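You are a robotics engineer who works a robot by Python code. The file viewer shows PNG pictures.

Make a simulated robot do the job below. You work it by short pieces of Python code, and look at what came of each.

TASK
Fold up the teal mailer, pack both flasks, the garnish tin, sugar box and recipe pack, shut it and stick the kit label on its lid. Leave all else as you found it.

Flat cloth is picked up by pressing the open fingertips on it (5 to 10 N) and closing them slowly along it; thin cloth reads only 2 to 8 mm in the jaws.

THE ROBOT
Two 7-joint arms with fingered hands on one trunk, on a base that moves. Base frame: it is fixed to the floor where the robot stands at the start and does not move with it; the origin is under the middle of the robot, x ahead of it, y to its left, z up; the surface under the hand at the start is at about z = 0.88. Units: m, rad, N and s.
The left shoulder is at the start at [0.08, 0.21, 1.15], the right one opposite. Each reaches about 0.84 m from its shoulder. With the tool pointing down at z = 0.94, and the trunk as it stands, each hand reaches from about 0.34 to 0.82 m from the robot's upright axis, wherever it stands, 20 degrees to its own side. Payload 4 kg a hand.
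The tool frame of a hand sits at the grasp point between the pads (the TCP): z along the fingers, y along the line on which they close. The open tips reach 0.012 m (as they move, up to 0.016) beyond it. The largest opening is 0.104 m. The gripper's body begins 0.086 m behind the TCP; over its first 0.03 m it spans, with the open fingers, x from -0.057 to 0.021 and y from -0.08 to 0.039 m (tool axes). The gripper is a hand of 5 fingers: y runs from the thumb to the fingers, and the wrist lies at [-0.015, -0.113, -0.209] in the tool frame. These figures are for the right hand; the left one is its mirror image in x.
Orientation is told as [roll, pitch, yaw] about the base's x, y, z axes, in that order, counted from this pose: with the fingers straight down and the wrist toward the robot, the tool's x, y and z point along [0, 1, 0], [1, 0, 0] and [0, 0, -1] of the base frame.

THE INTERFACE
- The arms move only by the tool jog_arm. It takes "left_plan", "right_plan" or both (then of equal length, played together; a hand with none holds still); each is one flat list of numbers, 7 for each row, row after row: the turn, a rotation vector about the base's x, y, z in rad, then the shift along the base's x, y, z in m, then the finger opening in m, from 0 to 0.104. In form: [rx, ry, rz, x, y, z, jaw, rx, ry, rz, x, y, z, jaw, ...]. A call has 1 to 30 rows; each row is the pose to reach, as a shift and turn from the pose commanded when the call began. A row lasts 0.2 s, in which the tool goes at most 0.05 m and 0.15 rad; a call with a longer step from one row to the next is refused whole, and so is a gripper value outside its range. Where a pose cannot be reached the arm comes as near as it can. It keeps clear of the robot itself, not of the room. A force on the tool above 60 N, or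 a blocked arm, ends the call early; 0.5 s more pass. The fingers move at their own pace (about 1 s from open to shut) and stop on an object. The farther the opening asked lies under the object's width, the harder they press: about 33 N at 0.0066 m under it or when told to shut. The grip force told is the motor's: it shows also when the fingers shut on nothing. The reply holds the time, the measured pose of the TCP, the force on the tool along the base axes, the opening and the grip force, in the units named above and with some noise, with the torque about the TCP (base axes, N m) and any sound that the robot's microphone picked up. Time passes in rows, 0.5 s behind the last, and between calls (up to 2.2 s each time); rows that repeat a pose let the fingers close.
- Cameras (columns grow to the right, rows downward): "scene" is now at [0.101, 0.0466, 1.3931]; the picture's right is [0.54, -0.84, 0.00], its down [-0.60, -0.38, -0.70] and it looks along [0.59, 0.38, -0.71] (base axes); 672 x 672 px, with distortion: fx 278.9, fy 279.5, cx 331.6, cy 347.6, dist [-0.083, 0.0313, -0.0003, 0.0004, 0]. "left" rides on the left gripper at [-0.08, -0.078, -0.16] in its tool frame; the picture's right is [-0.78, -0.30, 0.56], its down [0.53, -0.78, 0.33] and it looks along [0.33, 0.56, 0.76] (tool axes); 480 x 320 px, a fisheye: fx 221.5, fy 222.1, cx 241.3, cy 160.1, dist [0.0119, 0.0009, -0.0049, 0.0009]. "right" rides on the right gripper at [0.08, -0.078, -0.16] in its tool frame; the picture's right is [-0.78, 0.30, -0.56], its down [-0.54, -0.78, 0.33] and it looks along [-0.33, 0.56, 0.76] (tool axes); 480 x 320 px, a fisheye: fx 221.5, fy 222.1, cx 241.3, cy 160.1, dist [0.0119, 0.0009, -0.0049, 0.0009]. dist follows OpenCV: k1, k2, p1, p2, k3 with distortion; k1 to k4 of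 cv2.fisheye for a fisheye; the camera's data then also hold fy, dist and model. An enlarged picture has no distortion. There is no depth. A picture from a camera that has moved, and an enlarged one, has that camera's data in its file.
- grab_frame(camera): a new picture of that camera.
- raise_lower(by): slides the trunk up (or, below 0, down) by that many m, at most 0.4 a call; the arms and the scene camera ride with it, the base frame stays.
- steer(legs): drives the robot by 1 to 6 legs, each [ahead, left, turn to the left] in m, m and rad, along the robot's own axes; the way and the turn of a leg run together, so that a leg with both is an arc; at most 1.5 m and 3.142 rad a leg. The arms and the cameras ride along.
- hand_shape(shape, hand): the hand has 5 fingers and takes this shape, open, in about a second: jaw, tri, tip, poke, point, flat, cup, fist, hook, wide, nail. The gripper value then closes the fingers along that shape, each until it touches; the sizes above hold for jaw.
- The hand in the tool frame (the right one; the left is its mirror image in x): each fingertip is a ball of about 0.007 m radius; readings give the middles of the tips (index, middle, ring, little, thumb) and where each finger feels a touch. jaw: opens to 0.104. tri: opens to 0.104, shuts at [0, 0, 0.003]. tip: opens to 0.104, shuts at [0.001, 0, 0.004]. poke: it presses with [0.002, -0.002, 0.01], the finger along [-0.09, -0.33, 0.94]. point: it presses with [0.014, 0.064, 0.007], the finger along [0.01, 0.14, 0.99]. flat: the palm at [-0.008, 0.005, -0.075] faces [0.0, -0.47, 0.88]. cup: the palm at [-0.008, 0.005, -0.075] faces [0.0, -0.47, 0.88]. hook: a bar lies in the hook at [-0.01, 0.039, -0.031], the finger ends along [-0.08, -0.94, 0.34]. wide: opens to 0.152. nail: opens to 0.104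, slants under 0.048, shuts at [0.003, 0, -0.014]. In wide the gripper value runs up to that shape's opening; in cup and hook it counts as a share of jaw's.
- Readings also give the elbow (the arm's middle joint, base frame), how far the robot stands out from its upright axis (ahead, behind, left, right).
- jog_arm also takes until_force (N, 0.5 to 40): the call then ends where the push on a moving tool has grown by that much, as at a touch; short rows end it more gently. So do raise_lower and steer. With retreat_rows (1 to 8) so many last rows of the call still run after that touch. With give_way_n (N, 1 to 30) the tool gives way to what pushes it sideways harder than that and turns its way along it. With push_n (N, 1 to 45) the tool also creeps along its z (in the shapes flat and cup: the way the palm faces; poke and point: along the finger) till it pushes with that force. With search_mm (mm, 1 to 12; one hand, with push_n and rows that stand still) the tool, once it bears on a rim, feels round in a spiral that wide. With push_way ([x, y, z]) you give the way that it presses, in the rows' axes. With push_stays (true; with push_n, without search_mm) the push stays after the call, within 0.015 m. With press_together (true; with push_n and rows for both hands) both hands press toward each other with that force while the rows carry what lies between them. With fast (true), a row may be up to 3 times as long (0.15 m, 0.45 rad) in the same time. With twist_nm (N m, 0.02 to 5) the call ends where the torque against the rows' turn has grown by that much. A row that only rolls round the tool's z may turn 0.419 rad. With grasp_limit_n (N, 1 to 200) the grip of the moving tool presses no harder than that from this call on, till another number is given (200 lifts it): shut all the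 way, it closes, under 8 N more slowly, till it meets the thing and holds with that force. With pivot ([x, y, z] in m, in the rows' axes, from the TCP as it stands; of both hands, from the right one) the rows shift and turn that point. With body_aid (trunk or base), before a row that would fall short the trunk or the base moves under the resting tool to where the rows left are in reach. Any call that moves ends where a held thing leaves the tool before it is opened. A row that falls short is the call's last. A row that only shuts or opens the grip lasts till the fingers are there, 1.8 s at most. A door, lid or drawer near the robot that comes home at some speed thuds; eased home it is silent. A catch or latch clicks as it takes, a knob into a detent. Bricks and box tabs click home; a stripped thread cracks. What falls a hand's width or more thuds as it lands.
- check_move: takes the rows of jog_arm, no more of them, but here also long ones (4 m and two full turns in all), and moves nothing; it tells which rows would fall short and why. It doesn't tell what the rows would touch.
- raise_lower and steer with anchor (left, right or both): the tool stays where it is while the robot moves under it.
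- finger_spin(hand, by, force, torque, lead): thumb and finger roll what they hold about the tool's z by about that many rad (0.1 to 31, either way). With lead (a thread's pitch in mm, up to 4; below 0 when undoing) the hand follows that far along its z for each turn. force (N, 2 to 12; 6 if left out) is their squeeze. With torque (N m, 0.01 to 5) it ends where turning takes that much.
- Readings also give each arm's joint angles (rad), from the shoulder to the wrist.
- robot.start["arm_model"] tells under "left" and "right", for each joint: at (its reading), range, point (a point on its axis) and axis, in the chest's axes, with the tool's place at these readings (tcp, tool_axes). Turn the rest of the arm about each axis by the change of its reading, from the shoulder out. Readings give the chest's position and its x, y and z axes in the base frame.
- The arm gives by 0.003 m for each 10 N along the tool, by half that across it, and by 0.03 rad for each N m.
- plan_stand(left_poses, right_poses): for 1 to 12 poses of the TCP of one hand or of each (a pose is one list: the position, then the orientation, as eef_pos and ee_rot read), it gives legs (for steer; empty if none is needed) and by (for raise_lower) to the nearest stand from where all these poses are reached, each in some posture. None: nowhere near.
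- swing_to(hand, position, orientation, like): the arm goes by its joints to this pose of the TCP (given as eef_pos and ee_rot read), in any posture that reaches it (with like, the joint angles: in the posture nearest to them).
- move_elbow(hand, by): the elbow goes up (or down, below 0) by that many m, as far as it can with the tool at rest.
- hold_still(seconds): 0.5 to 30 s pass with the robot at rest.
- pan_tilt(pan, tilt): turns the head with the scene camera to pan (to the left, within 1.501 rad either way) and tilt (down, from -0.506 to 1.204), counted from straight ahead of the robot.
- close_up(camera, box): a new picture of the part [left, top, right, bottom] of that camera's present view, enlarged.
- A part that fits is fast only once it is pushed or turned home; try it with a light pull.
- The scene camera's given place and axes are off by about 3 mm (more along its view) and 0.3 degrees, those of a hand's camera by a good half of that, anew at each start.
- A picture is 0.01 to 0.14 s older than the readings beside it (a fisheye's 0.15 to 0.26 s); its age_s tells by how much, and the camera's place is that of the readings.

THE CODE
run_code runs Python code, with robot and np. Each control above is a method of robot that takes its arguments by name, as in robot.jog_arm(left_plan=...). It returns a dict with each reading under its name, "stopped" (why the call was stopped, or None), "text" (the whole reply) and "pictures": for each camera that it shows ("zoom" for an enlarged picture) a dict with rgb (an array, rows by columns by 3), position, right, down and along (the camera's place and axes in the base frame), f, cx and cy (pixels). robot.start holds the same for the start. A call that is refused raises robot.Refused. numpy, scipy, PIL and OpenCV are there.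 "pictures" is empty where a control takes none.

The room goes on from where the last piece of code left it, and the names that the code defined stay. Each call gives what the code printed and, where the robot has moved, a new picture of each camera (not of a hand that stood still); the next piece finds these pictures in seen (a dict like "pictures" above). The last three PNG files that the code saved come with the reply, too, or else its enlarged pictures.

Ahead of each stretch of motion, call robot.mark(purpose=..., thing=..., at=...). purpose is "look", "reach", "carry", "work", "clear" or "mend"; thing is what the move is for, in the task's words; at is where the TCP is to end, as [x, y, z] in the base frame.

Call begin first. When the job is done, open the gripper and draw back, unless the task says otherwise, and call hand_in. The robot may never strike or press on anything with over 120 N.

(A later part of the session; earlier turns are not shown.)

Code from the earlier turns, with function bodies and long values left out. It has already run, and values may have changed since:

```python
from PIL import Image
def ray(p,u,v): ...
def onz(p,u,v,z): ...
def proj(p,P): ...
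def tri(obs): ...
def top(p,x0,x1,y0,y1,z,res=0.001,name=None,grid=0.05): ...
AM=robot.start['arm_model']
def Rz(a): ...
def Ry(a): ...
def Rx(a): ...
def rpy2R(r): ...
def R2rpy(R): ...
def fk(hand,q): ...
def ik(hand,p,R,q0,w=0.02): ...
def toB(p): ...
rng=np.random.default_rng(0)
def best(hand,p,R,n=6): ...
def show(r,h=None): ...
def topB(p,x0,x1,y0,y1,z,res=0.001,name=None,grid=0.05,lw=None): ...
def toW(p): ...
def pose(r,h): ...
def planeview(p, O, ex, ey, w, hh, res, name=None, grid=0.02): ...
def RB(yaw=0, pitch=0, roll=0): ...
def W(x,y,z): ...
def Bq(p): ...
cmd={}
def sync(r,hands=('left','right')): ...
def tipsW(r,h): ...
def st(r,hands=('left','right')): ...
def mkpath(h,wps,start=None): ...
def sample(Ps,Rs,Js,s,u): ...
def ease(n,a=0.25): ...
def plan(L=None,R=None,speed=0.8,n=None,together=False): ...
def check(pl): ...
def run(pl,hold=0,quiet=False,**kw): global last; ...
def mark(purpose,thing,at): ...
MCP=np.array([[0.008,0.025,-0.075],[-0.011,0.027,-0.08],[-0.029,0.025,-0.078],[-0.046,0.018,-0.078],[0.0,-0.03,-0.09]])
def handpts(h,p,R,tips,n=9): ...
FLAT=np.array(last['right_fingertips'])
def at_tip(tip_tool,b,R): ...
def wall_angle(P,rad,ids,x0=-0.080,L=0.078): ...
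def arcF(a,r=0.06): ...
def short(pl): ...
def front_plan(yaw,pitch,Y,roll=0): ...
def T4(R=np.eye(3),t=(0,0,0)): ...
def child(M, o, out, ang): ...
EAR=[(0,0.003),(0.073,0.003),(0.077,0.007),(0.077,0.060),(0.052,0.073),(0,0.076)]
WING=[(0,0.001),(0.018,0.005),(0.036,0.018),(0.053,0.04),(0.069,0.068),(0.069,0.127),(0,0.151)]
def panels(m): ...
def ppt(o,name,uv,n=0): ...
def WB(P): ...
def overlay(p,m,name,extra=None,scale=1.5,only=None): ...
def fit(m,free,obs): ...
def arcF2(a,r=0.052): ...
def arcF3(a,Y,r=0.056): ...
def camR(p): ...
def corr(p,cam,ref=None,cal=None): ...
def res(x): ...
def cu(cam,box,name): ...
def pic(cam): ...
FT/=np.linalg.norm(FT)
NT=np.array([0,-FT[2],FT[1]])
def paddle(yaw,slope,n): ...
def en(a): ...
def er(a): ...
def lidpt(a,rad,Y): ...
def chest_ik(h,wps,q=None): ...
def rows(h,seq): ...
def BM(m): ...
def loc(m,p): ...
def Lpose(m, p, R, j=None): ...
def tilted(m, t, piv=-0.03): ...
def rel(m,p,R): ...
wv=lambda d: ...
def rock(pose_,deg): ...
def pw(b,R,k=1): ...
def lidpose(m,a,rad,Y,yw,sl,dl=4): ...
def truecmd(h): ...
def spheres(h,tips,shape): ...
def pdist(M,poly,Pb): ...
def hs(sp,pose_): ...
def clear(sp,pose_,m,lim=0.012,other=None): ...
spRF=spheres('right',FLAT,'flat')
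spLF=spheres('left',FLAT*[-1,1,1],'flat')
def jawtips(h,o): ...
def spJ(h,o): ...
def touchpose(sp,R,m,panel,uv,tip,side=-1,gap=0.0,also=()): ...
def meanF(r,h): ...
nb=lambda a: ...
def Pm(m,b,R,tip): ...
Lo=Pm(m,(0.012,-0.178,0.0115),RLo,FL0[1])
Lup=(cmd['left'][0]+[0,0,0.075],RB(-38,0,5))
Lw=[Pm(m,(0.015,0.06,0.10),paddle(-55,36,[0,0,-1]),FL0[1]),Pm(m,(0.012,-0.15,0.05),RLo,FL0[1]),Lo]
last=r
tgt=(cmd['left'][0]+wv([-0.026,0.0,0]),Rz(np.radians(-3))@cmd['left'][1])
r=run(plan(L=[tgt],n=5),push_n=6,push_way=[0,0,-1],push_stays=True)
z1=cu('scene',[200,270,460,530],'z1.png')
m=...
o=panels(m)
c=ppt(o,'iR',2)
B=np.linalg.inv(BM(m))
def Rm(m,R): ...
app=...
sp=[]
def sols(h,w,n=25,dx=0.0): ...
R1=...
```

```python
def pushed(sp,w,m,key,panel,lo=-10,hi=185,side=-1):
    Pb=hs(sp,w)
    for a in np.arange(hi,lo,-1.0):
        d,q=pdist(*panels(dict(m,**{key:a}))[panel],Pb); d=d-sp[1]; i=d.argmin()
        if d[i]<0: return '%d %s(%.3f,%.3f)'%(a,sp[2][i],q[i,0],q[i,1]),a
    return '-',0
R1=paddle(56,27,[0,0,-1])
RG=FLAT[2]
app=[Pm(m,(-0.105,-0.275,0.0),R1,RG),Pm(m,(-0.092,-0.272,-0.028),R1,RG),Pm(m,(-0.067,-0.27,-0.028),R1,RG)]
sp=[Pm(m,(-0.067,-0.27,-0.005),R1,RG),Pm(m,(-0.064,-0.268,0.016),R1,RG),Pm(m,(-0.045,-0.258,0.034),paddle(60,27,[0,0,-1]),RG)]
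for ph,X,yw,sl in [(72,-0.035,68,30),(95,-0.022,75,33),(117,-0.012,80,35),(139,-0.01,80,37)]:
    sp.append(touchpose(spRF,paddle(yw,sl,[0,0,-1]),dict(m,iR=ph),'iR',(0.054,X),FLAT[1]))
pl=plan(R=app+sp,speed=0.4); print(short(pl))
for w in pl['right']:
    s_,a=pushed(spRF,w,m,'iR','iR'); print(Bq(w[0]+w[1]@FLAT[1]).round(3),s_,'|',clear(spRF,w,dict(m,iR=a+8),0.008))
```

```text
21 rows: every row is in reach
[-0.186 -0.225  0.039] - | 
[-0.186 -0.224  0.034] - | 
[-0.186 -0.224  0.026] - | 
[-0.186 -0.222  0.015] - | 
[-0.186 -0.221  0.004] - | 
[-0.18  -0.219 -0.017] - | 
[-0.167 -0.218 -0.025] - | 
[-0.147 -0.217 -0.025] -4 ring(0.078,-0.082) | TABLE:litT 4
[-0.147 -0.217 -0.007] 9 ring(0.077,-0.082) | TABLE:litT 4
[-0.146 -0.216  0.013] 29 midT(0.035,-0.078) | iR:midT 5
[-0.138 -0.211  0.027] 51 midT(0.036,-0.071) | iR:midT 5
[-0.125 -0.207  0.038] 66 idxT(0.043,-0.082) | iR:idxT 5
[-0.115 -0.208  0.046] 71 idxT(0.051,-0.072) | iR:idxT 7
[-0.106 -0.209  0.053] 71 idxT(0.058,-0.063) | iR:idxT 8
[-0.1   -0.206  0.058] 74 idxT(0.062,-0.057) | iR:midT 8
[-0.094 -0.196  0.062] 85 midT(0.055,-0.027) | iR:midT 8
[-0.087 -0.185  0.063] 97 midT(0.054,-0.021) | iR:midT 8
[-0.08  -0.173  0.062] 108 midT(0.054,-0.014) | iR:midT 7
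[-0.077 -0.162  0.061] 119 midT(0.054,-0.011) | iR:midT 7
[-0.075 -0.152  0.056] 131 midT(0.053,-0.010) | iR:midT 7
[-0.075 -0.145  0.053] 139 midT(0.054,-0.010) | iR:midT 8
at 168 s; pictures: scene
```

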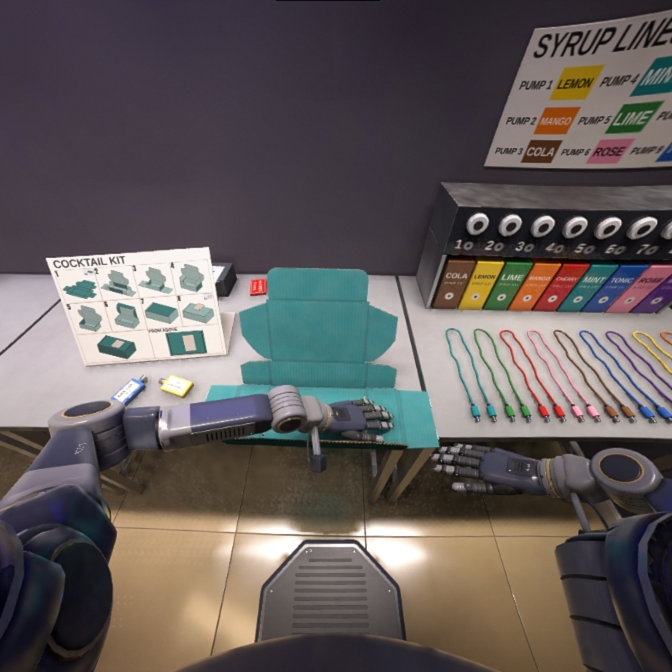

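```python
def ramp(yaw,slope,tx=0.1):
    y,s_=np.radians([yaw,slope]); f=np.array([np.cos(y)*np.cos(s_),np.sin(y)*np.cos(s_),-np.sin(s_)])
    n=np.cross([1,0,tx],f); n=n*(-np.sign(n[2])); return paddle(yaw,slope,n)
R1=ramp(68,32); LT=FLAT[3]
app=[Pm(m,(-0.10,-0.28,0.01),R1,LT),Pm(m,(-0.092,-0.277,-0.026),R1,LT),Pm(m,(-0.0645,-0.275,-0.026),R1,LT)]
sp=[Pm(m,(-0.0645,-0.275,-0.002),R1,LT),Pm(m,(-0.0635,-0.272,0.029),R1,LT),Pm(m,(-0.02,-0.272,0.035),ramp(72,32),LT),Pm(m,(0.01,-0.268,0.05),ramp(76,32),LT)]
for ph,X,yw,sl in [(72,-0.02,78,33),(95,-0.015,80,34),(117,-0.012,80,35),(139,-0.01,80,37)]:
    sp.append(touchpose(spRF,ramp(yw,sl,0),dict(m,iR=ph),'iR',(0.054,X),FLAT[1]))
pl=plan(R=app+sp,speed=0.35); print(short(pl))
for w in pl['right']:
    s_,a=pushed(spRF,w,m,'iR','iR'); print(Bq(w[0]+w[1]@FLAT[1]).round(3),s_,'|',clear(spRF,w,dict(m,iR=a+12),0.008))
```

```text
33 rows: every row is in reach
[-0.186 -0.224  0.043] - | 
[-0.187 -0.223  0.044] - | 
[-0.188 -0.222  0.044] - | 
[-0.188 -0.221  0.043] - | 
[-0.19  -0.22   0.041] - | 
[-0.191 -0.218  0.038] - | 
[-0.192 -0.216  0.034] - | 
[-0.193 -0.214  0.028] - | 
[-0.195 -0.212  0.022] - | 
[-0.196 -0.211  0.014] - | 
[-0.197 -0.209  0.006] - | 
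[-0.199 -0.207 -0.003] - | 
[-0.199 -0.206 -0.013] - | 
[-0.196 -0.205 -0.033] - | 
[-0.192 -0.203 -0.046] - | 
[-0.173 -0.202 -0.046] -6 lit(0.076,-0.081) | 
[-0.164 -0.202 -0.044] -2 lit(0.079,-0.074) | TABLE:litT 8
[-0.164 -0.202 -0.025] 12 lit(0.079,-0.074) | TABLE:litT 8
[-0.164 -0.202 -0.005] 24 lit(0.076,-0.071) | 
[-0.163 -0.199  0.009] 34 lit(0.074,-0.068) | iR:ringT 7
[-0.154 -0.199  0.012] 39 ringT(0.033,-0.069) | iR:midT 5
[-0.135 -0.201  0.014] 49 midT(0.019,-0.068) | iR:midT 4
[-0.118 -0.202  0.017] 53 midT(0.021,-0.051) | iR:midT 5
[-0.103 -0.201  0.024] 65 midT(0.024,-0.035) | iR:midT 5
[-0.094 -0.201  0.034] 71 midT(0.031,-0.026) | iR:midT 6
[-0.089 -0.206  0.047] 71 midT(0.046,-0.022) | 
[-0.087 -0.207  0.058] 74 midT(0.055,-0.020) | 
[-0.083 -0.191  0.063] 90 midT(0.055,-0.016) | 
[-0.08  -0.178  0.062] 104 midT(0.053,-0.013) | 
[-0.078 -0.166  0.062] 115 midT(0.054,-0.012) | 
[-0.077 -0.157  0.059] 125 midT(0.054,-0.011) | 
[-0.076 -0.15   0.056] 133 midT(0.054,-0.010) | 
[-0.075 -0.145  0.053] 139 midT(0.054,-0.010) |
at 168 s; pictures: scene
```

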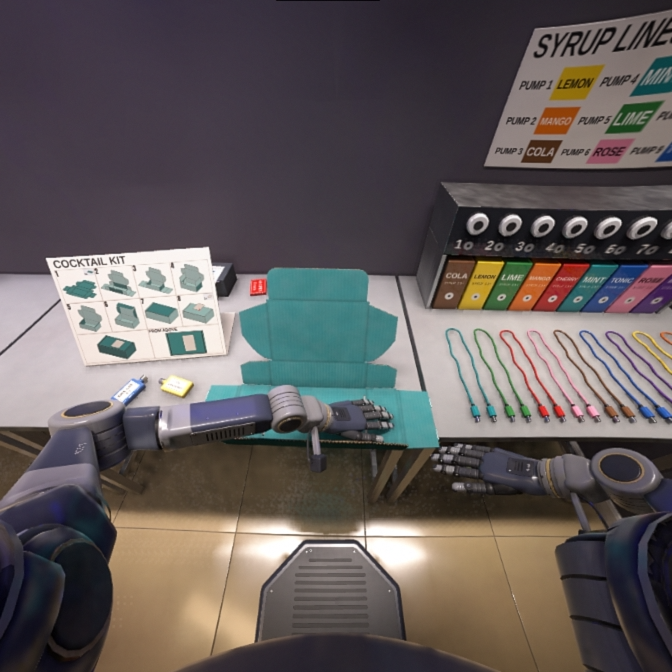

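```python
app=[Pm(m,(-0.10,-0.285,0.01),R1,LT),Pm(m,(-0.092,-0.279,-0.024),R1,LT),Pm(m,(-0.0635,-0.277,-0.024),R1,LT)]
sp=[Pm(m,(-0.0635,-0.277,0.0),R1,LT),Pm(m,(-0.063,-0.277,0.029),R1,LT),Pm(m,(-0.047,-0.284,0.034),R1,LT),Pm(m,(-0.024,-0.298,0.042),ramp(70,32),LT),Pm(m,(0.012,-0.297,0.048),ramp(75,32),LT)]
for ph,X,yw,sl in [(58,-0.022,77,32),(78,-0.018,79,33),(98,-0.015,80,34),(118,-0.012,80,35),(139,-0.01,80,37)]:
    sp.append(touchpose(spRF,ramp(yw,sl,0),dict(m,iR=ph),'iR',(0.052,X),FLAT[1]))
pl=plan(R=app+sp,speed=0.35); print(short(pl))
for w in pl['right'][14:]:
    s_,a=pushed(spRF,w,m,'iR','iR'); print(Bq(w[0]+w[1]@FLAT[1]).round(3),s_,'|',clear(spRF,w,dict(m,iR=a+20),0.008))
```

```text
34 rows: every row is in reach
[-0.191 -0.205 -0.044] - | 
[-0.172 -0.204 -0.044] -4 lit(0.077,-0.080) | 
[-0.163 -0.204 -0.042] -1 lit(0.081,-0.073) | TABLE:litT 7
[-0.163 -0.204 -0.023] 12 lit(0.081,-0.073) | TABLE:litT 7
[-0.163 -0.204 -0.004] 24 lit(0.079,-0.070) | 
[-0.162 -0.205  0.009] 32 lit(0.074,-0.065) | 
[-0.147 -0.212  0.014] 33 ring(0.074,-0.071) | 
[-0.135 -0.221  0.019] 34 mid(0.073,-0.076) | 
[-0.122 -0.229  0.023] 33 mid(0.073,-0.060) | 
[-0.104 -0.232  0.026] 34 mid(0.077,-0.041) | 
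[-0.093 -0.23   0.03 ] 38 midT(0.052,-0.025) | 
[-0.092 -0.225  0.037] 47 midT(0.051,-0.023) | 
[-0.09  -0.218  0.046] 59 midT(0.052,-0.022) | 
[-0.086 -0.205  0.055] 75 midT(0.052,-0.019) | 
[-0.083 -0.191  0.06 ] 90 midT(0.052,-0.016) | 
[-0.08  -0.179  0.061] 103 midT(0.051,-0.014) | 
[-0.078 -0.168  0.06 ] 115 midT(0.052,-0.012) | 
[-0.077 -0.159  0.058] 124 midT(0.052,-0.011) | 
[-0.076 -0.152  0.054] 132 midT(0.052,-0.010) | 
[-0.075 -0.147  0.051] 139 midT(0.052,-0.010) |
at 168 s; pictures: scene
```

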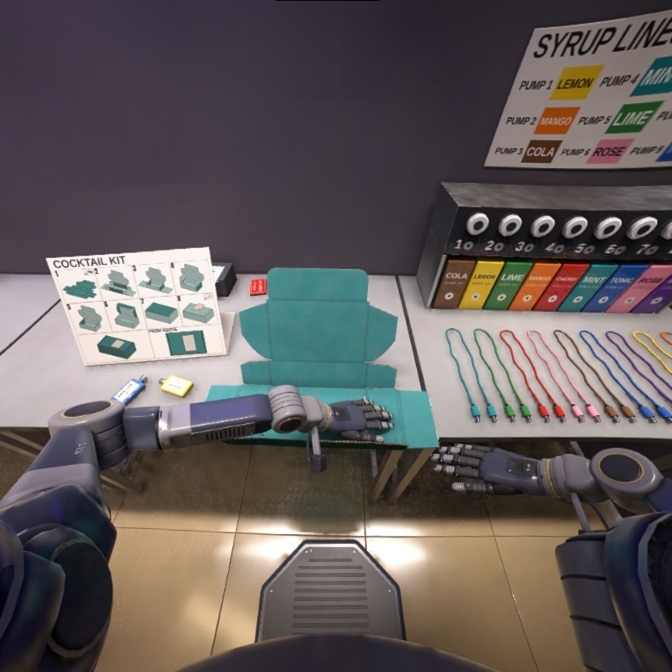

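```python
truecmd('left')
r=run({'left':[cmd['left']+(0.104,)]*9},push_n=24,push_way=[0,0,-1],push_stays=True)
mark('reach','teal mailer',app[-1][0])
r=run(plan(R=app,speed=0.6))
mark('work','teal mailer',sp[-1][0])
r=run(plan(R=sp[:2],speed=0.25),hold=2); print(meanF(r,'right')); st(r,('left',))
z1=cu('scene',[300,340,480,520],'z1.png'); overlay(z1,dict(m,iR=32),'o1.png')
```

```text
left commanded [-0.1104 -0.055  -0.0269] was [-0.1097 -0.0549 -0.0255]
!! short left [-0.1104 -0.055  -0.0269] [-0.1088 -0.0601 -0.0352]
left B [-0.1088 -0.0601 -0.0352] roll,-pitch,yaw [  1.  -10.3 -73. ] F [ 0.3  2.8 22. ] T [-2.13 -0.93  0.17] open 0.0956 grip 0.0 q [ 0.62  0.95 -1.94  1.61  0.97 -0.48 -0.11]
  > left_mean force: [-1.76, 3.58, 16.77]
  > left_still pressing with: 24
  > left_touch: [[-0.0117, 0.0955, -0.0205], [0.0113, 0.1079, -0.0178], [0.0331, 0.0971, -0.0198], -, -]
  > right_mean force: [-0.05, 0.02, 0.08]
  > left joints allow a turn about the tool's z of: [2.967, -2.443]
right B [-0.1904 -0.3034 -0.0755] roll,-pitch,yaw [-14.2  -5.5  78.7] F [ 0.9 -0.8 -0.7] T [ 0.05  0.   -0.04] open 0.0002 grip 0.0 q [ 1.72  1.22 -2.32  1.62  2.16 -0.66 -2.06]
  > left_still pressing with: 24
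  > left_touch: [[-0.0124, 0.094, -0.0196], [0.0117, 0.1053, -0.0161], [0.0335, 0.0951, -0.0175], -, -]
  > right joints allow a turn about the tool's z of: [0.524, -3.316]
right B [-0.1892 -0.3031 -0.0233] roll,-pitch,yaw [-14.2  -5.4  78.6] F [-0.2 -1.1 -1.8] T [-0.04  0.05 -0.02] open 0.0002 grip 0.1 q [ 1.74  1.36 -2.26  1.77  2.17 -0.67 -1.94]
  > left_mean force: [0.9, 0.55, 24.3]
  > left_still pressing with: 24
  > left_touch: [[-0.0122, 0.0948, -0.0198], [0.0117, 0.1061, -0.016], [0.0337, 0.0961, -0.0176], -, -]
  > right_mean force: [-0.38, -1.16, -1.72]
  > right_touch: [-, -, -, [-0.0549, 0.0761, -0.0544], -]
  > right joints allow a turn about the tool's z of: [0.524, -3.316]
[-0.78 -0.94 -1.72]
left B [-0.1085 -0.0619 -0.0331] roll,-pitch,yaw [  0.9 -10.7 -73.1] F [ 1.3  0.1 24.3] T [-2.3  -0.85  0.11] open 0.0956 grip 0.1 q [ 0.62  0.95 -1.93  1.62  0.98 -0.48 -0.12]
  > left_mean force: [0.9, 0.55, 24.3]
  > left_still pressing with: 24
  > left_touch: [[-0.0122, 0.0948, -0.0198], [0.0117, 0.1061, -0.016], [0.0337, 0.0961, -0.0176], -, -]
  > right_mean force: [-0.38, -1.16, -1.72]
  > right_touch: [-, -, -, [-0.0549, 0.0761, -0.0544], -]
  > right joints allow a turn about the tool's z of: [0.524, -3.316]
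at 175 s; pictures: scene, right, left, z1.png, o1.png
```

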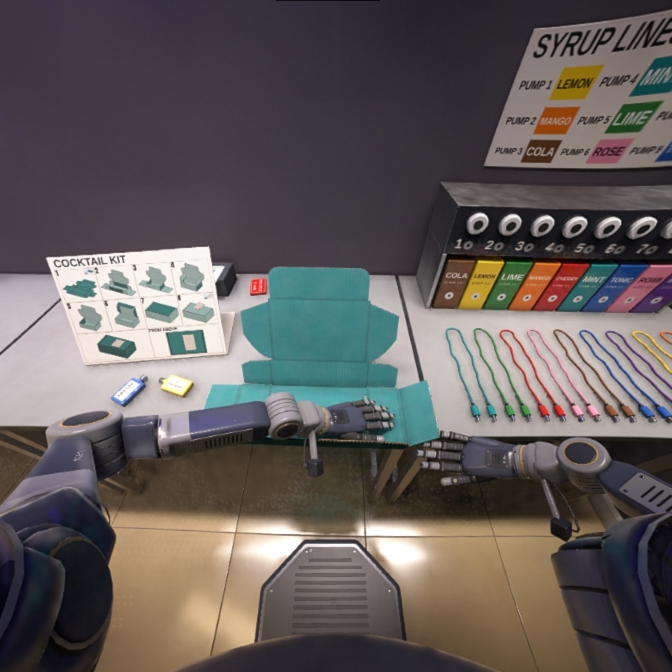

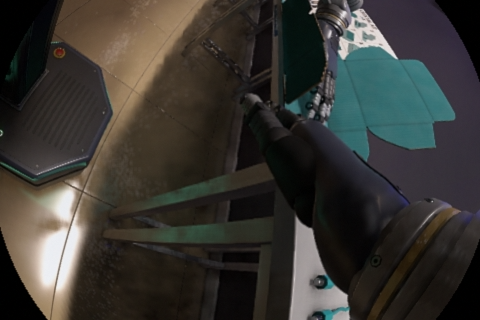

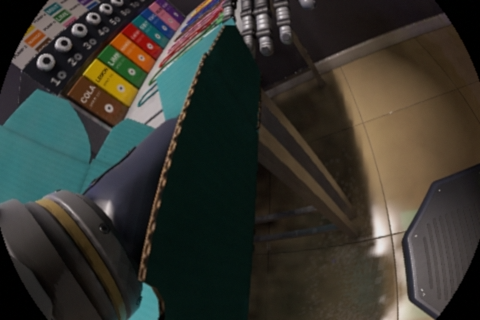

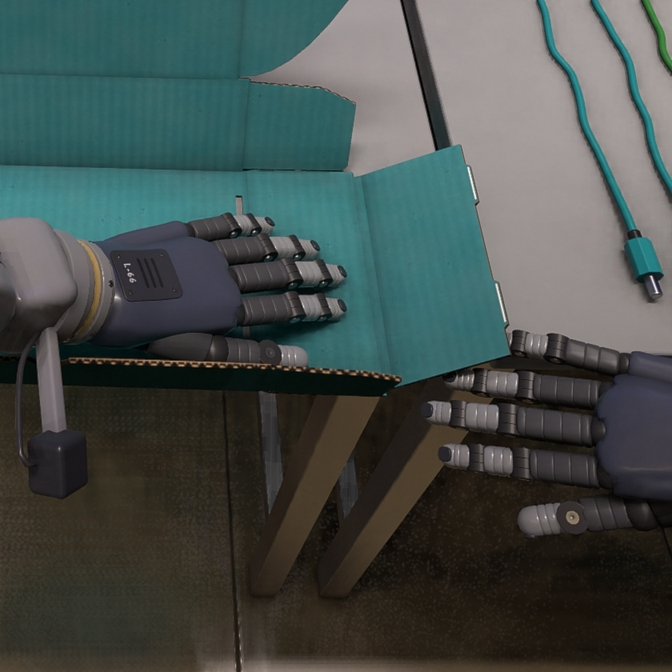

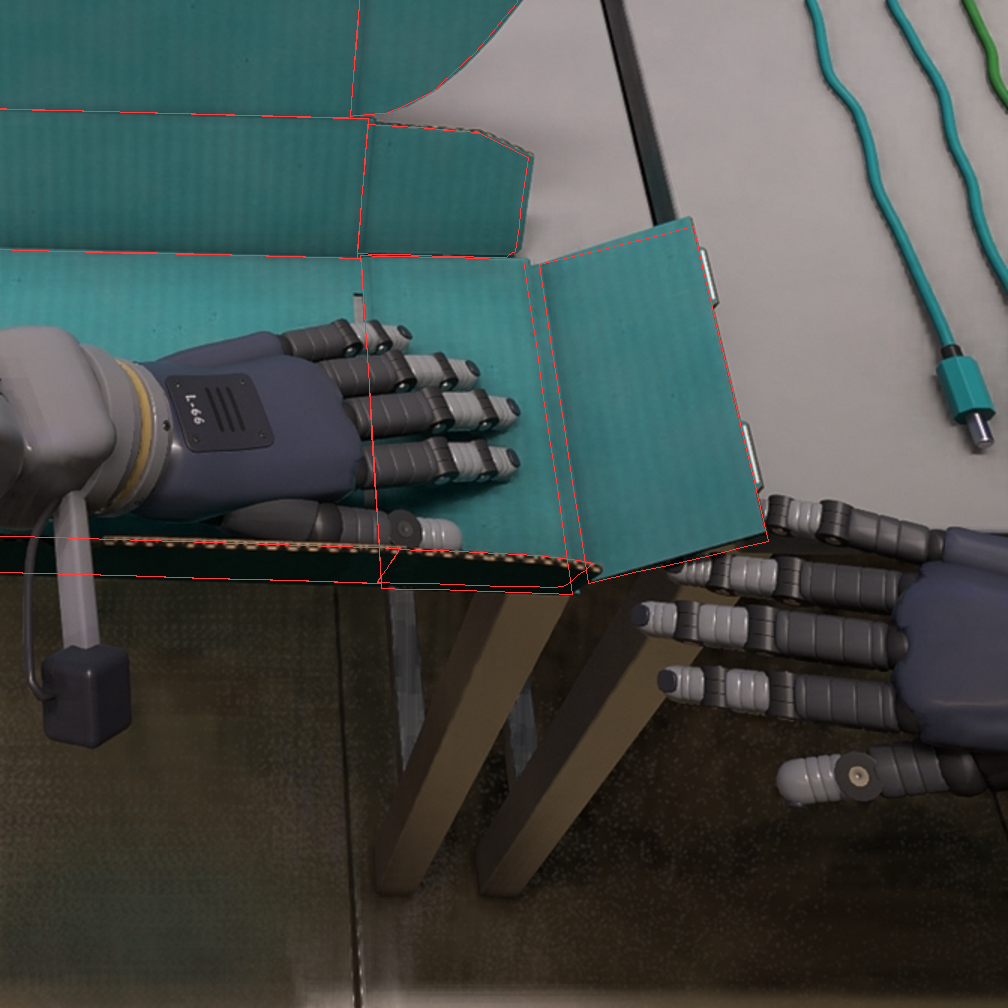

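```python
import inspect
print(m)
print(FLAT)
z1=cu('scene',[200,270,460,530],'z1.png'); overlay(z1,m,'o1.png')
```

```text
{'x': -0.0582, 'y': 0.0299, 'yaw': -2.2336, 'z': 0.003, 'tilt': 0, 'f': 77.5029, 'b': 67.6003, 'lid': 2.3098, 'tuck': 0, 'eFL': 0, 'eFR': 0, 'eBL': 0, 'eBR': 0, 'sL': 0, 'sR': 0, 'iL': 0, 'iR': 0, 'wL': -0.6169, 'wR': 8.4398}
[[ 0.0118  0.0957 -0.025 ]
 [-0.0109  0.104  -0.0173]
 [-0.0317  0.0943 -0.0195]
 [-0.0541  0.0732 -0.0334]
 [ 0.0479  0.0514 -0.045 ]]
at 175 s; pictures: z1.png, o1.png
```

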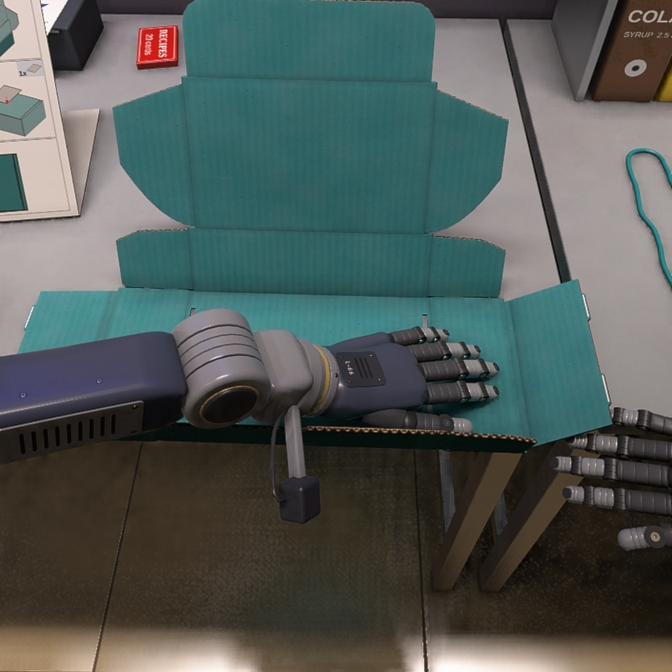

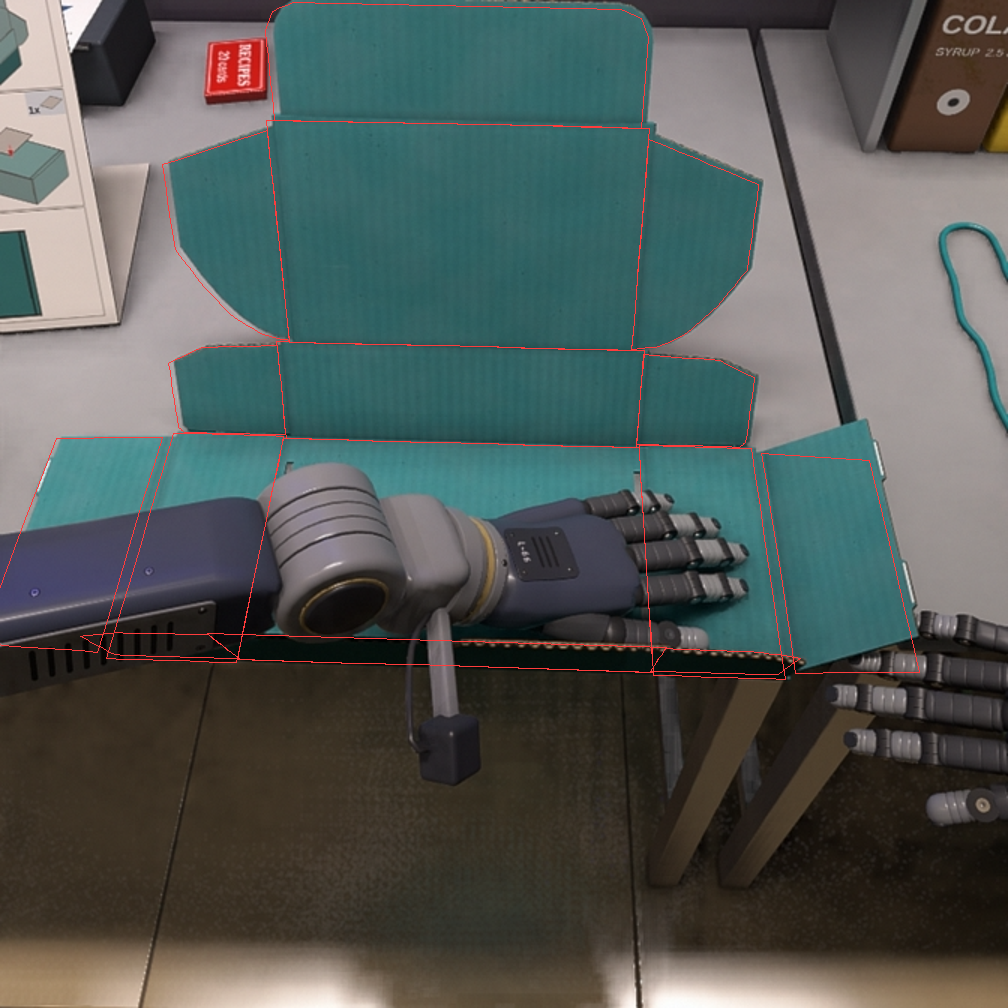

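```python
print(EAR,WING,MCP)
for w in sp: print(Bq(w[0]).round(3), loc(m,w[0]+w[1]@FLAT[1]).round(3), pushed(spRF,w,m,'iR','iR')[0])
```

```text
[(0, 0.003), (0.073, 0.003), (0.077, 0.007), (0.077, 0.06), (0.052, 0.073), (0, 0.076)] [(0, 0.001), (0.018, 0.005), (0.036, 0.018), (0.053, 0.04), (0.069, 0.068), (0.069, 0.127), (0, 0.151)] [[ 0.008  0.025 -0.075]
 [-0.011  0.027 -0.08 ]
 [-0.029  0.025 -0.078]
 [-0.046  0.018 -0.078]
 [ 0.    -0.03  -0.09 ]]
[-0.189 -0.303 -0.05 ] [0.47  0.072 0.863] 14 lit(0.076,-0.071)
[-0.189 -0.303 -0.021] [0.471 0.072 0.892] 32 lit(0.073,-0.065)
[-0.173 -0.31  -0.016] [0.488 0.07  0.897] 33 ring(0.074,-0.071)
[-0.15  -0.326 -0.007] [0.513 0.063 0.906] 33 mid(0.072,-0.064)
[-0.112 -0.329  0.   ] [0.545 0.072 0.913] 39 midT(0.052,-0.025)
[-0.114 -0.317  0.015] [0.544 0.083 0.928] 58 midT(0.052,-0.022)
[-0.107 -0.302  0.028] [0.543 0.1   0.939] 78 midT(0.052,-0.018)
[-0.102 -0.285  0.034] [0.54  0.118 0.944] 98 midT(0.052,-0.015)
[-0.099 -0.266  0.035] [0.537 0.138 0.943] 118 midT(0.052,-0.012)
[-0.096 -0.249  0.03 ] [0.534 0.156 0.934] 139 midT(0.052,-0.010)
at 175 s; pictures: none, as the robot has not moved
```

```python
mark('work','teal mailer',sp[-1][0])
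pl=plan(R=sp[2:-1],speed=0.35); print(short(pl))
r=run(pl,hold=2); print(meanF(r,'right'),meanF(r,'left')); st(r,('left',))
z1=cu('scene',[200,270,460,530],'z1.png'); z2=cu('scene',[350,370,470,490],'z2.png')
Image.fromarray(seen['right']['rgb']).save('r.png') if 'right' in seen else None
```

```text
13 rows: every row is in reach
right B [-0.0989 -0.2675  0.033 ] roll,-pitch,yaw [-4.5 -4.1 83.5] F [-0.1 -2.4 -0.4] T [0.06 0.01 0.  ] open 0.0002 grip 0.2 q [ 1.28  1.5  -2.07  1.6   2.31 -0.84 -1.63]
  > left_mean force: [0.57, 0.85, 23.99]
  > left_still pressing with: 24
  > left_touch: [[-0.0118, 0.0944, -0.0186], [0.0111, 0.1063, -0.0167], [0.0327, 0.0972, -0.018], -, -]
  > right_mean force: [0.5, -1.17, 0.42]
  > right_touch: [-, [-0.0069, 0.1166, -0.022], -, -, -]
  > right joints allow a turn about the tool's z of: [0.873, -2.443]
[ 0.03 -1.27  0.42] [ 0.84  0.58 23.99]
left B [-0.1083 -0.0616 -0.0333] roll,-pitch,yaw [  0.9 -10.6 -73.1] F [ 0.3 -0.2 23.7] T [-2.29 -0.92  0.09] open 0.0956 grip 0.1 q [ 0.62  0.95 -1.94  1.62  0.98 -0.48 -0.12]
  > left_mean force: [0.57, 0.85, 23.99]
  > left_still pressing with: 24
  > left_touch: [[-0.0118, 0.0944, -0.0186], [0.0111, 0.1063, -0.0167], [0.0327, 0.0972, -0.018], -, -]
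  > right_mean force: [0.5, -1.17, 0.42]
  > right_touch: [-, [-0.0069, 0.1166, -0.022], -, -, -]
  > right joints allow a turn about the tool's z of: [0.873, -2.443]
at 179 s; pictures: scene, right, z1.png, z2.png, r.png
```

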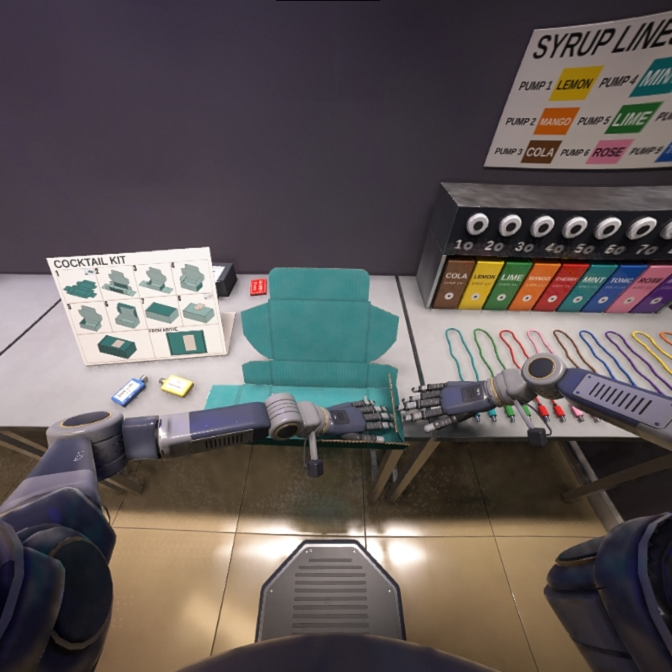

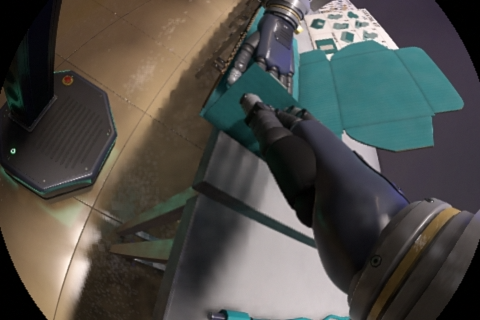

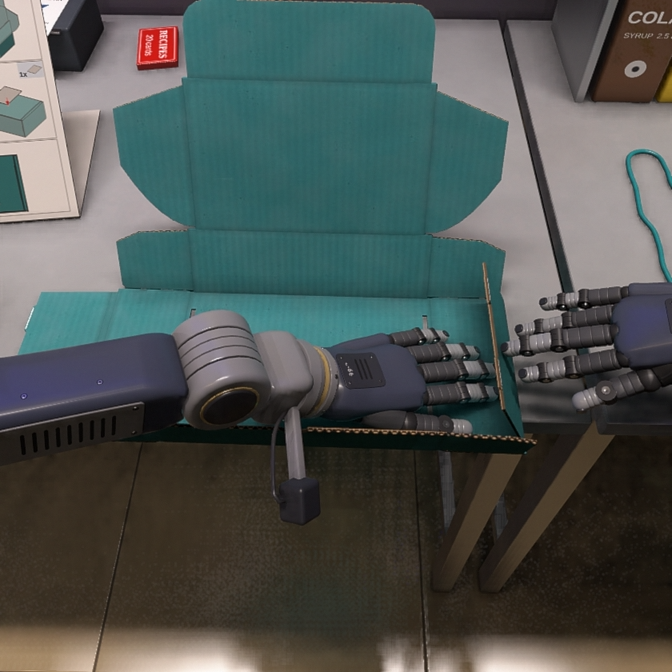

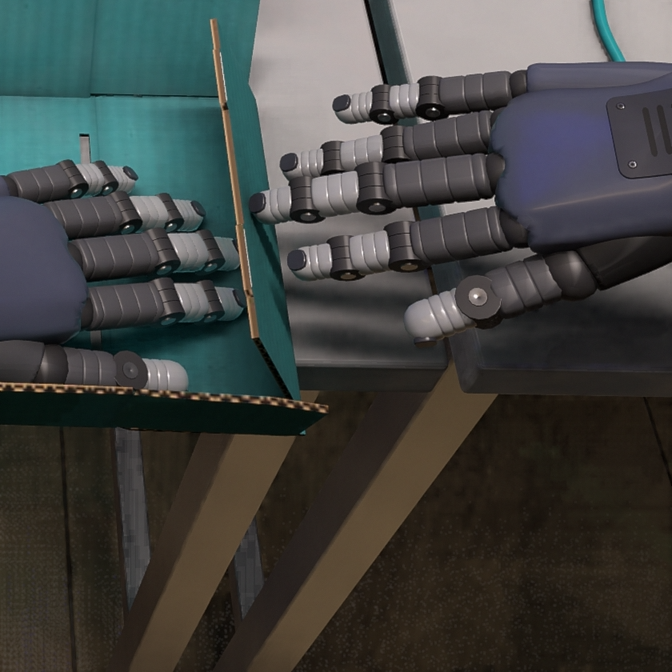

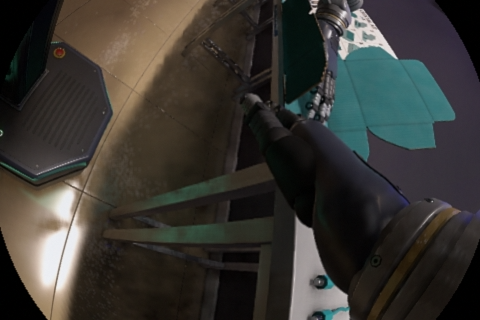

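```python
z2=cu('scene',[375,405,425,455],'z2.png'); z3=cu('scene',[370,355,420,405],'z3.png')
z1=cu('scene',[200,270,460,530],None)
m=fit(m,['iR'],[(z1,'iR',1,(484,263)),(z1,'iR',2,(503,409))]); overlay(z1,m,'o1.png')
print(clear(spLF,pose(last,'left'),m,0.03))
```

```text
{'iR': -104.6404} res [ -7.6  79.3 -11.3  67.4]
base:lit 7 f:thenar -2 eFR:thT -1 sR:midT -7 iR:midT 19 TABLE:midT -4
at 179 s; pictures: z2.png, z3.png, o1.png
```

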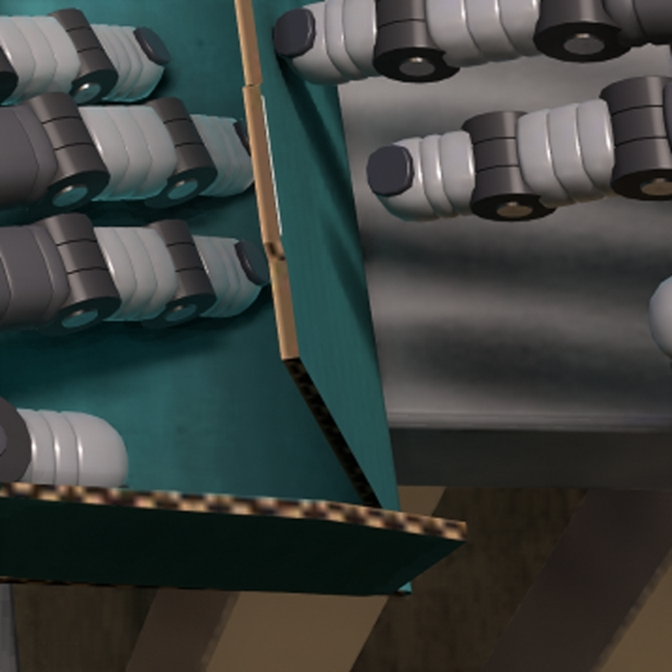

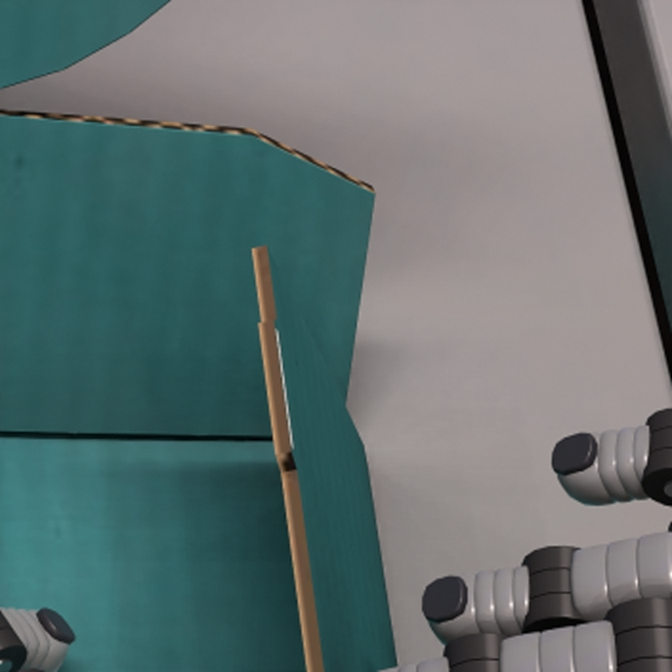

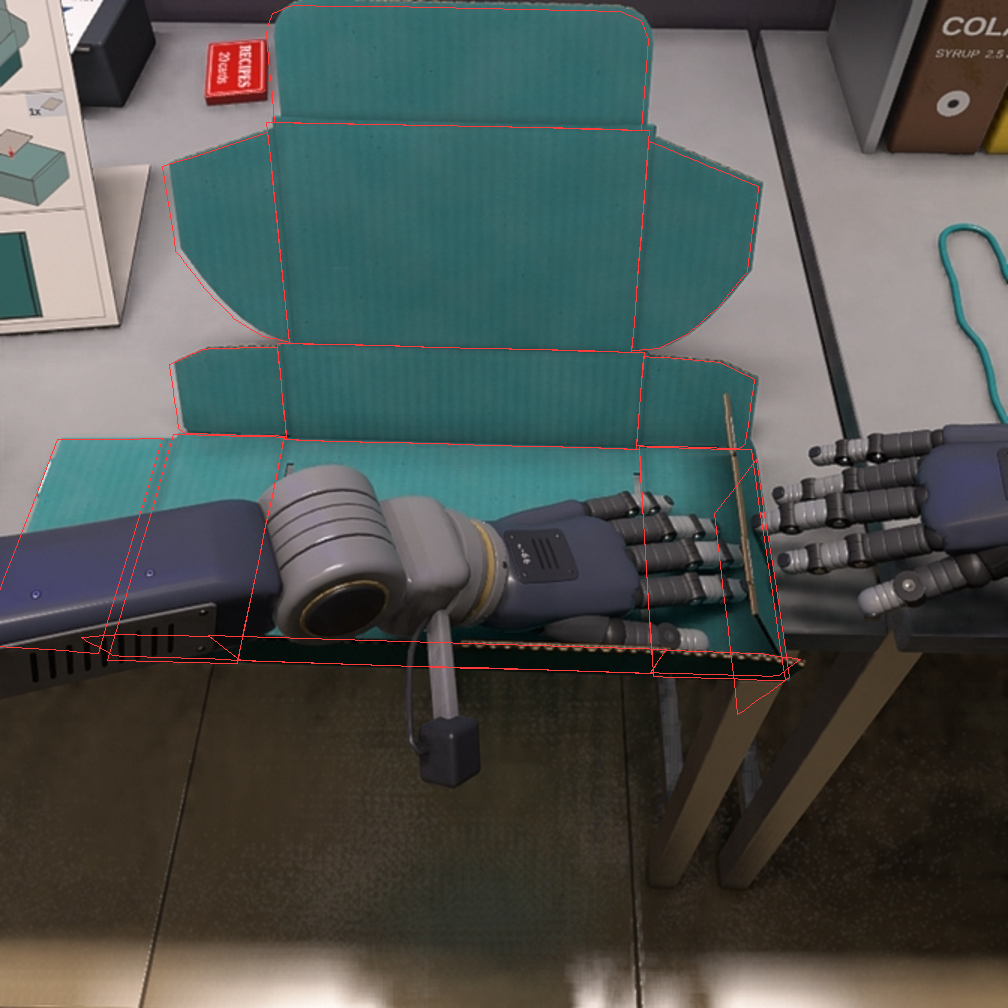

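```python
m['iR']=118; m=fit(m,['iR'],[(z1,'iR',1,(484,263)),(z1,'iR',2,(503,409))])
print(FT,NT)
def RF(yaw,slope,roll):
    # flat hand: fingers along yaw/slope, roll 0 = palm down, + = thumb side up for the right hand
    y,s_=np.radians([yaw,slope]); f=np.array([np.cos(y)*np.cos(s_),np.sin(y)*np.cos(s_),-np.sin(s_)])
    n0=np.array([-np.cos(y)*np.sin(s_),-np.sin(y)*np.sin(s_),-np.cos(s_)]); sd=np.array([-np.sin(y),np.cos(y),0])
    r=np.radians(roll); return paddle(yaw,slope,n0*np.cos(r)+sd*np.sin(r))
def dists(sp,w,mm):
    Pb=hs(sp,w); out={}
    for k,(M,poly) in panels(mm).items():
        d,q=pdist(M,poly,Pb); d=d-sp[1]; i=d.argmin(); out[k]=(d[i],sp[2][i],q[i,:2])
    return out
cp=np.array(last['chest position']); cR=np.array(last['chest axes']).T
def reach(h,w,q0=None,dx=0):
    q0=np.array(last[h+'_joint angles']) if q0 is None else q0
    cp=np.array(last['chest position'])+wv([dx,0,0]); cR=np.array(last['chest axes']).T
    q,e1,e2=ik(h,cR.T@(w[0]-cp),cR.T@w[1],q0,0.003); return (e1<0.003 and e2<0.02),q
print(AM['right']['range'])
import itertools
def search(ear,wall,states,iR):
    res=[]
    for yaw,slope,roll in itertools.product((30,60,90,120),(45,60,75),(-60,-30,0,30,60,90,120)):
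        R=RF(yaw,slope,roll); cl=[];ws=[];us=[]
        for wa,e,u,v in states:
            mm=dict(m,iR=iR,**{wall:wa,ear:e})
            if ear=='eFR': pass
            else: mm['eFR']=72
            sg=-1 if ear=='eFR' else 1
            w=touchpose(spRF,R,mm,ear,(u,sg*v),FLAT[1]); d=dists(spRF,w,mm)
            k=min((k for k in d if k!=ear),key=lambda k:d[k][0]); cl.append((d[k][0],k)); ws.append(w); us.append((d[ear][1],np.abs(d[ear][2]).round(3).tolist()))
        res.append((min(c[0] for c in cl[:3]),yaw,slope,roll,cl,ws,us))
    res.sort(key=lambda t:-t[0])
    for t in res[:12]: print(t[1:4],['%s %.0f'%(k,d*1000) for d,k in t[4]],[int(reach('right',w)[0]) for w in t[5]],t[6][1],t[6][-1])
print(panels(m)['eFR'][1],panels(m)['eBR'][1])
search('eBR','b',[(68,0,0.063,0.035),(90,25,0.063,0.035),(80,55,0.055,0.04),(72,90,0.05,0.045),(65,135,0.05,0.045)],70)
print()
search('eFR','f',[(77,0,0.063,0.035),(90,25,0.063,0.035),(85,55,0.055,0.04),(77,90,0.05,0.045),(72,135,0.05,0.045)],70)
```

```text
{'iR': 116.7541} res [-0.1  0.8  0.5  1.6]
[0.     0.7779 0.6283] [ 0.     -0.6283  0.7779]
[[-1.8675, 1.8675], [-1.15192, 2.16421], [-2.56563, 2.56563], [0.03491, 2.56563], [-2.86234, 2.86234], [-2.00713, 2.00713], [-3.00197, 3.00197]]
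[(0, -0.003), (0.073, -0.003), (0.077, -0.007), (0.077, -0.06), (0.052, -0.073), (0, -0.076)] [(0, 0.003), (0.073, 0.003), (0.077, 0.007), (0.077, 0.06), (0.052, 0.073), (0, 0.076)]
(90, 75, 30) ['wR 27', 'iR 19', 'iR 21', 'wR 23', 'wR 12'] [1, 1, 1, 1, 1] ('idxT', [0.064, 0.049]) ('midT', [0.05, 0.045])
(60, 75, 0) ['wR 23', 'iR 18', 'iR 20', 'wR 29', 'wR 18'] [1, 1, 1, 1, 1] ('idx', [0.069, 0.06]) ('midT', [0.05, 0.045])
(120, 60, 60) ['iR 35', 'iR 15', 'iR 21', 'wR 7', 'wR 2'] [1, 1, 1, 1, 1] ('idxT', [0.066, 0.055]) ('ringT', [0.028, 0.05])
(120, 45, 60) ['iR 27', 'iR 12', 'iR 16', 'wR 18', 'wR -10'] [0, 1, 1, 1, 1] ('idxT', [0.069, 0.057]) ('ringT', [0.027, 0.045])
(120, 75, 60) ['wR 12', 'wR 16', 'wR 14', 'wR 15', 'wR 7'] [1, 1, 1, 1, 1] ('idxT', [0.063, 0.051]) ('midT', [0.05, 0.045])
(90, 60, 30) ['iR 18', 'iR 10', 'iR 12', 'wR 31', 'wR 10'] [1, 1, 1, 1, 1] ('idxT', [0.068, 0.051]) ('midT', [0.05, 0.045])
(60, 75, -30) ['iR 10', 'iR 12', 'wR 13', 'wR 12', 'lid 19'] [1, 1, 1, 1, 1] ('idxT', [0.075, 0.043]) ('ringT', [0.036, 0.063])
(30, 60, -30) ['iR 14', 'iR 9', 'iR 14', 'eFR 6', 'b 29'] [1, 1, 1, 1, 1] ('idx', [0.079, 0.064]) ('midT', [0.05, 0.045])
(30, 75, -60) ['wR 7', 'iR 14', 'wR 13', 'wR 17', 'lid 23'] [1, 1, 1, 1, 1] ('idx', [0.08, 0.062]) ('ringT', [0.038, 0.064])
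(120, 60, 30) ['iR 7', 'iR 14', 'wR 22', 'wR -6', 'wR 5'] [1, 1, 1, 1, 1] ('idxT', [0.077, 0.051]) ('litT', [0.011, 0.081])
(90, 75, 0) ['iR 11', 'iR 14', 'wR 6', 'wR 7', 'wR 13'] [1, 1, 1, 1, 1] ('idxT', [0.075, 0.046]) ('ringT', [0.035, 0.061])
(30, 60, 120) ['wR 5', 'wR 10', 'wR 6', 'eFR 8', 'b 30'] [1, 1, 1, 1, 1] ('ring', [0.08, 0.055]) ('idxT', [0.043, 0.069])

(30, 60, 120) ['iR 35', 'iR 24', 'sR 36', 'f 7', 'f 11'] [1, 1, 1, 1, 1] ('idxT', [0.074, 0.054]) ('litT', [0.015, 0.074])
(30, 60, -60) ['iR 28', 'iR 23', 'sR 36', 'f 21', 'f 10'] [1, 1, 1, 1, 1] ('ringT', [0.076, 0.051]) ('idxT', [0.032, 0.053])
(30, 45, 120) ['iR 34', 'iR 23', 'sR 31', 'f 8', 'f 4'] [0, 1, 1, 1, 1] ('idxT', [0.074, 0.057]) ('litT', [0.011, 0.062])
(30, 75, -60) ['iR 36', 'iR 22', 'sR 36', 'f 23', 'f 21'] [1, 1, 1, 1, 1] ('ringT', [0.075, 0.048]) ('idxT', [0.034, 0.058])
(30, 75, 120) ['iR 35', 'iR 22', 'sR 36', 'f 6', 'f 7'] [1, 1, 1, 1, 0] ('idxT', [0.073, 0.051]) ('ringT', [0.038, 0.056])
(30, 60, 90) ['sR 35', 'iR 22', 'iR 31', 'f 31', 'f 3'] [1, 1, 1, 1, 1] ('idxT', [0.062, 0.056]) ('litT', [0.002, 0.068])
(30, 75, 90) ['f 33', 'iR 21', 'iR 31', 'f 34', 'f 5'] [1, 1, 1, 1, 1] ('idxT', [0.061, 0.052]) ('litT', [0.009, 0.08])
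(60, 75, -60) ['sR 46', 'iR 21', 'iR 23', 'f 35', 'f 20'] [1, 1, 1, 1, 1] ('ringT', [0.066, 0.048]) ('idxT', [0.028, 0.057])
(60, 75, 120) ['f 38', 'iR 21', 'iR 31', 'f 34', 'f 6'] [1, 1, 1, 1, 1] ('idxT', [0.063, 0.051]) ('ringT', [0.031, 0.056])
(60, 75, -30) ['iR 33', 'iR 21', 'sR 36', 'f 24', 'f 24'] [1, 1, 1, 1, 1] ('ringT', [0.077, 0.045]) ('idxT', [0.034, 0.06])
(120, 75, 0) ['f 47', 'iR 19', 'iR 19', 'f 39', 'f 22'] [1, 1, 1, 1, 1] ('litT', [0.073, 0.066]) ('midT', [0.05, 0.045])
(90, 75, 0) ['iR 30', 'iR 19', 'sR 36', 'f 26', 'f 25'] [1, 1, 1, 1, 1] ('ringT', [0.077, 0.042]) ('idxT', [0.035, 0.063])
at 179 s; pictures: none, as the robot has not moved
```

```python
pl=plan(R=[sp[-1]],speed=0.25); r=run(pl,hold=1); print(meanF(r,'right'))
z1=cu('scene',[200,270,460,530],'z1.png')
```

```text
right B [-0.0953 -0.2482  0.028 ] roll,-pitch,yaw [-4.9 -2.  83.8] F [-0.9 -1.9  0.2] T [ 0.1  -0.04  0.02] open 0.0002 grip 0.0 q [ 1.21  1.52 -2.1   1.64  2.28 -0.76 -1.56]
  > left_still pressing with: 24
  > left_touch: [[-0.0129, 0.095, -0.0188], [0.0104, 0.1061, -0.0171], -, -, -]
  > right_touch: [-, [-0.0056, 0.1131, -0.0181], -, -, -]
  > right joints allow a turn about the tool's z of: [0.698, -2.443]
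None
at 180 s; pictures: scene, right, z1.png
```

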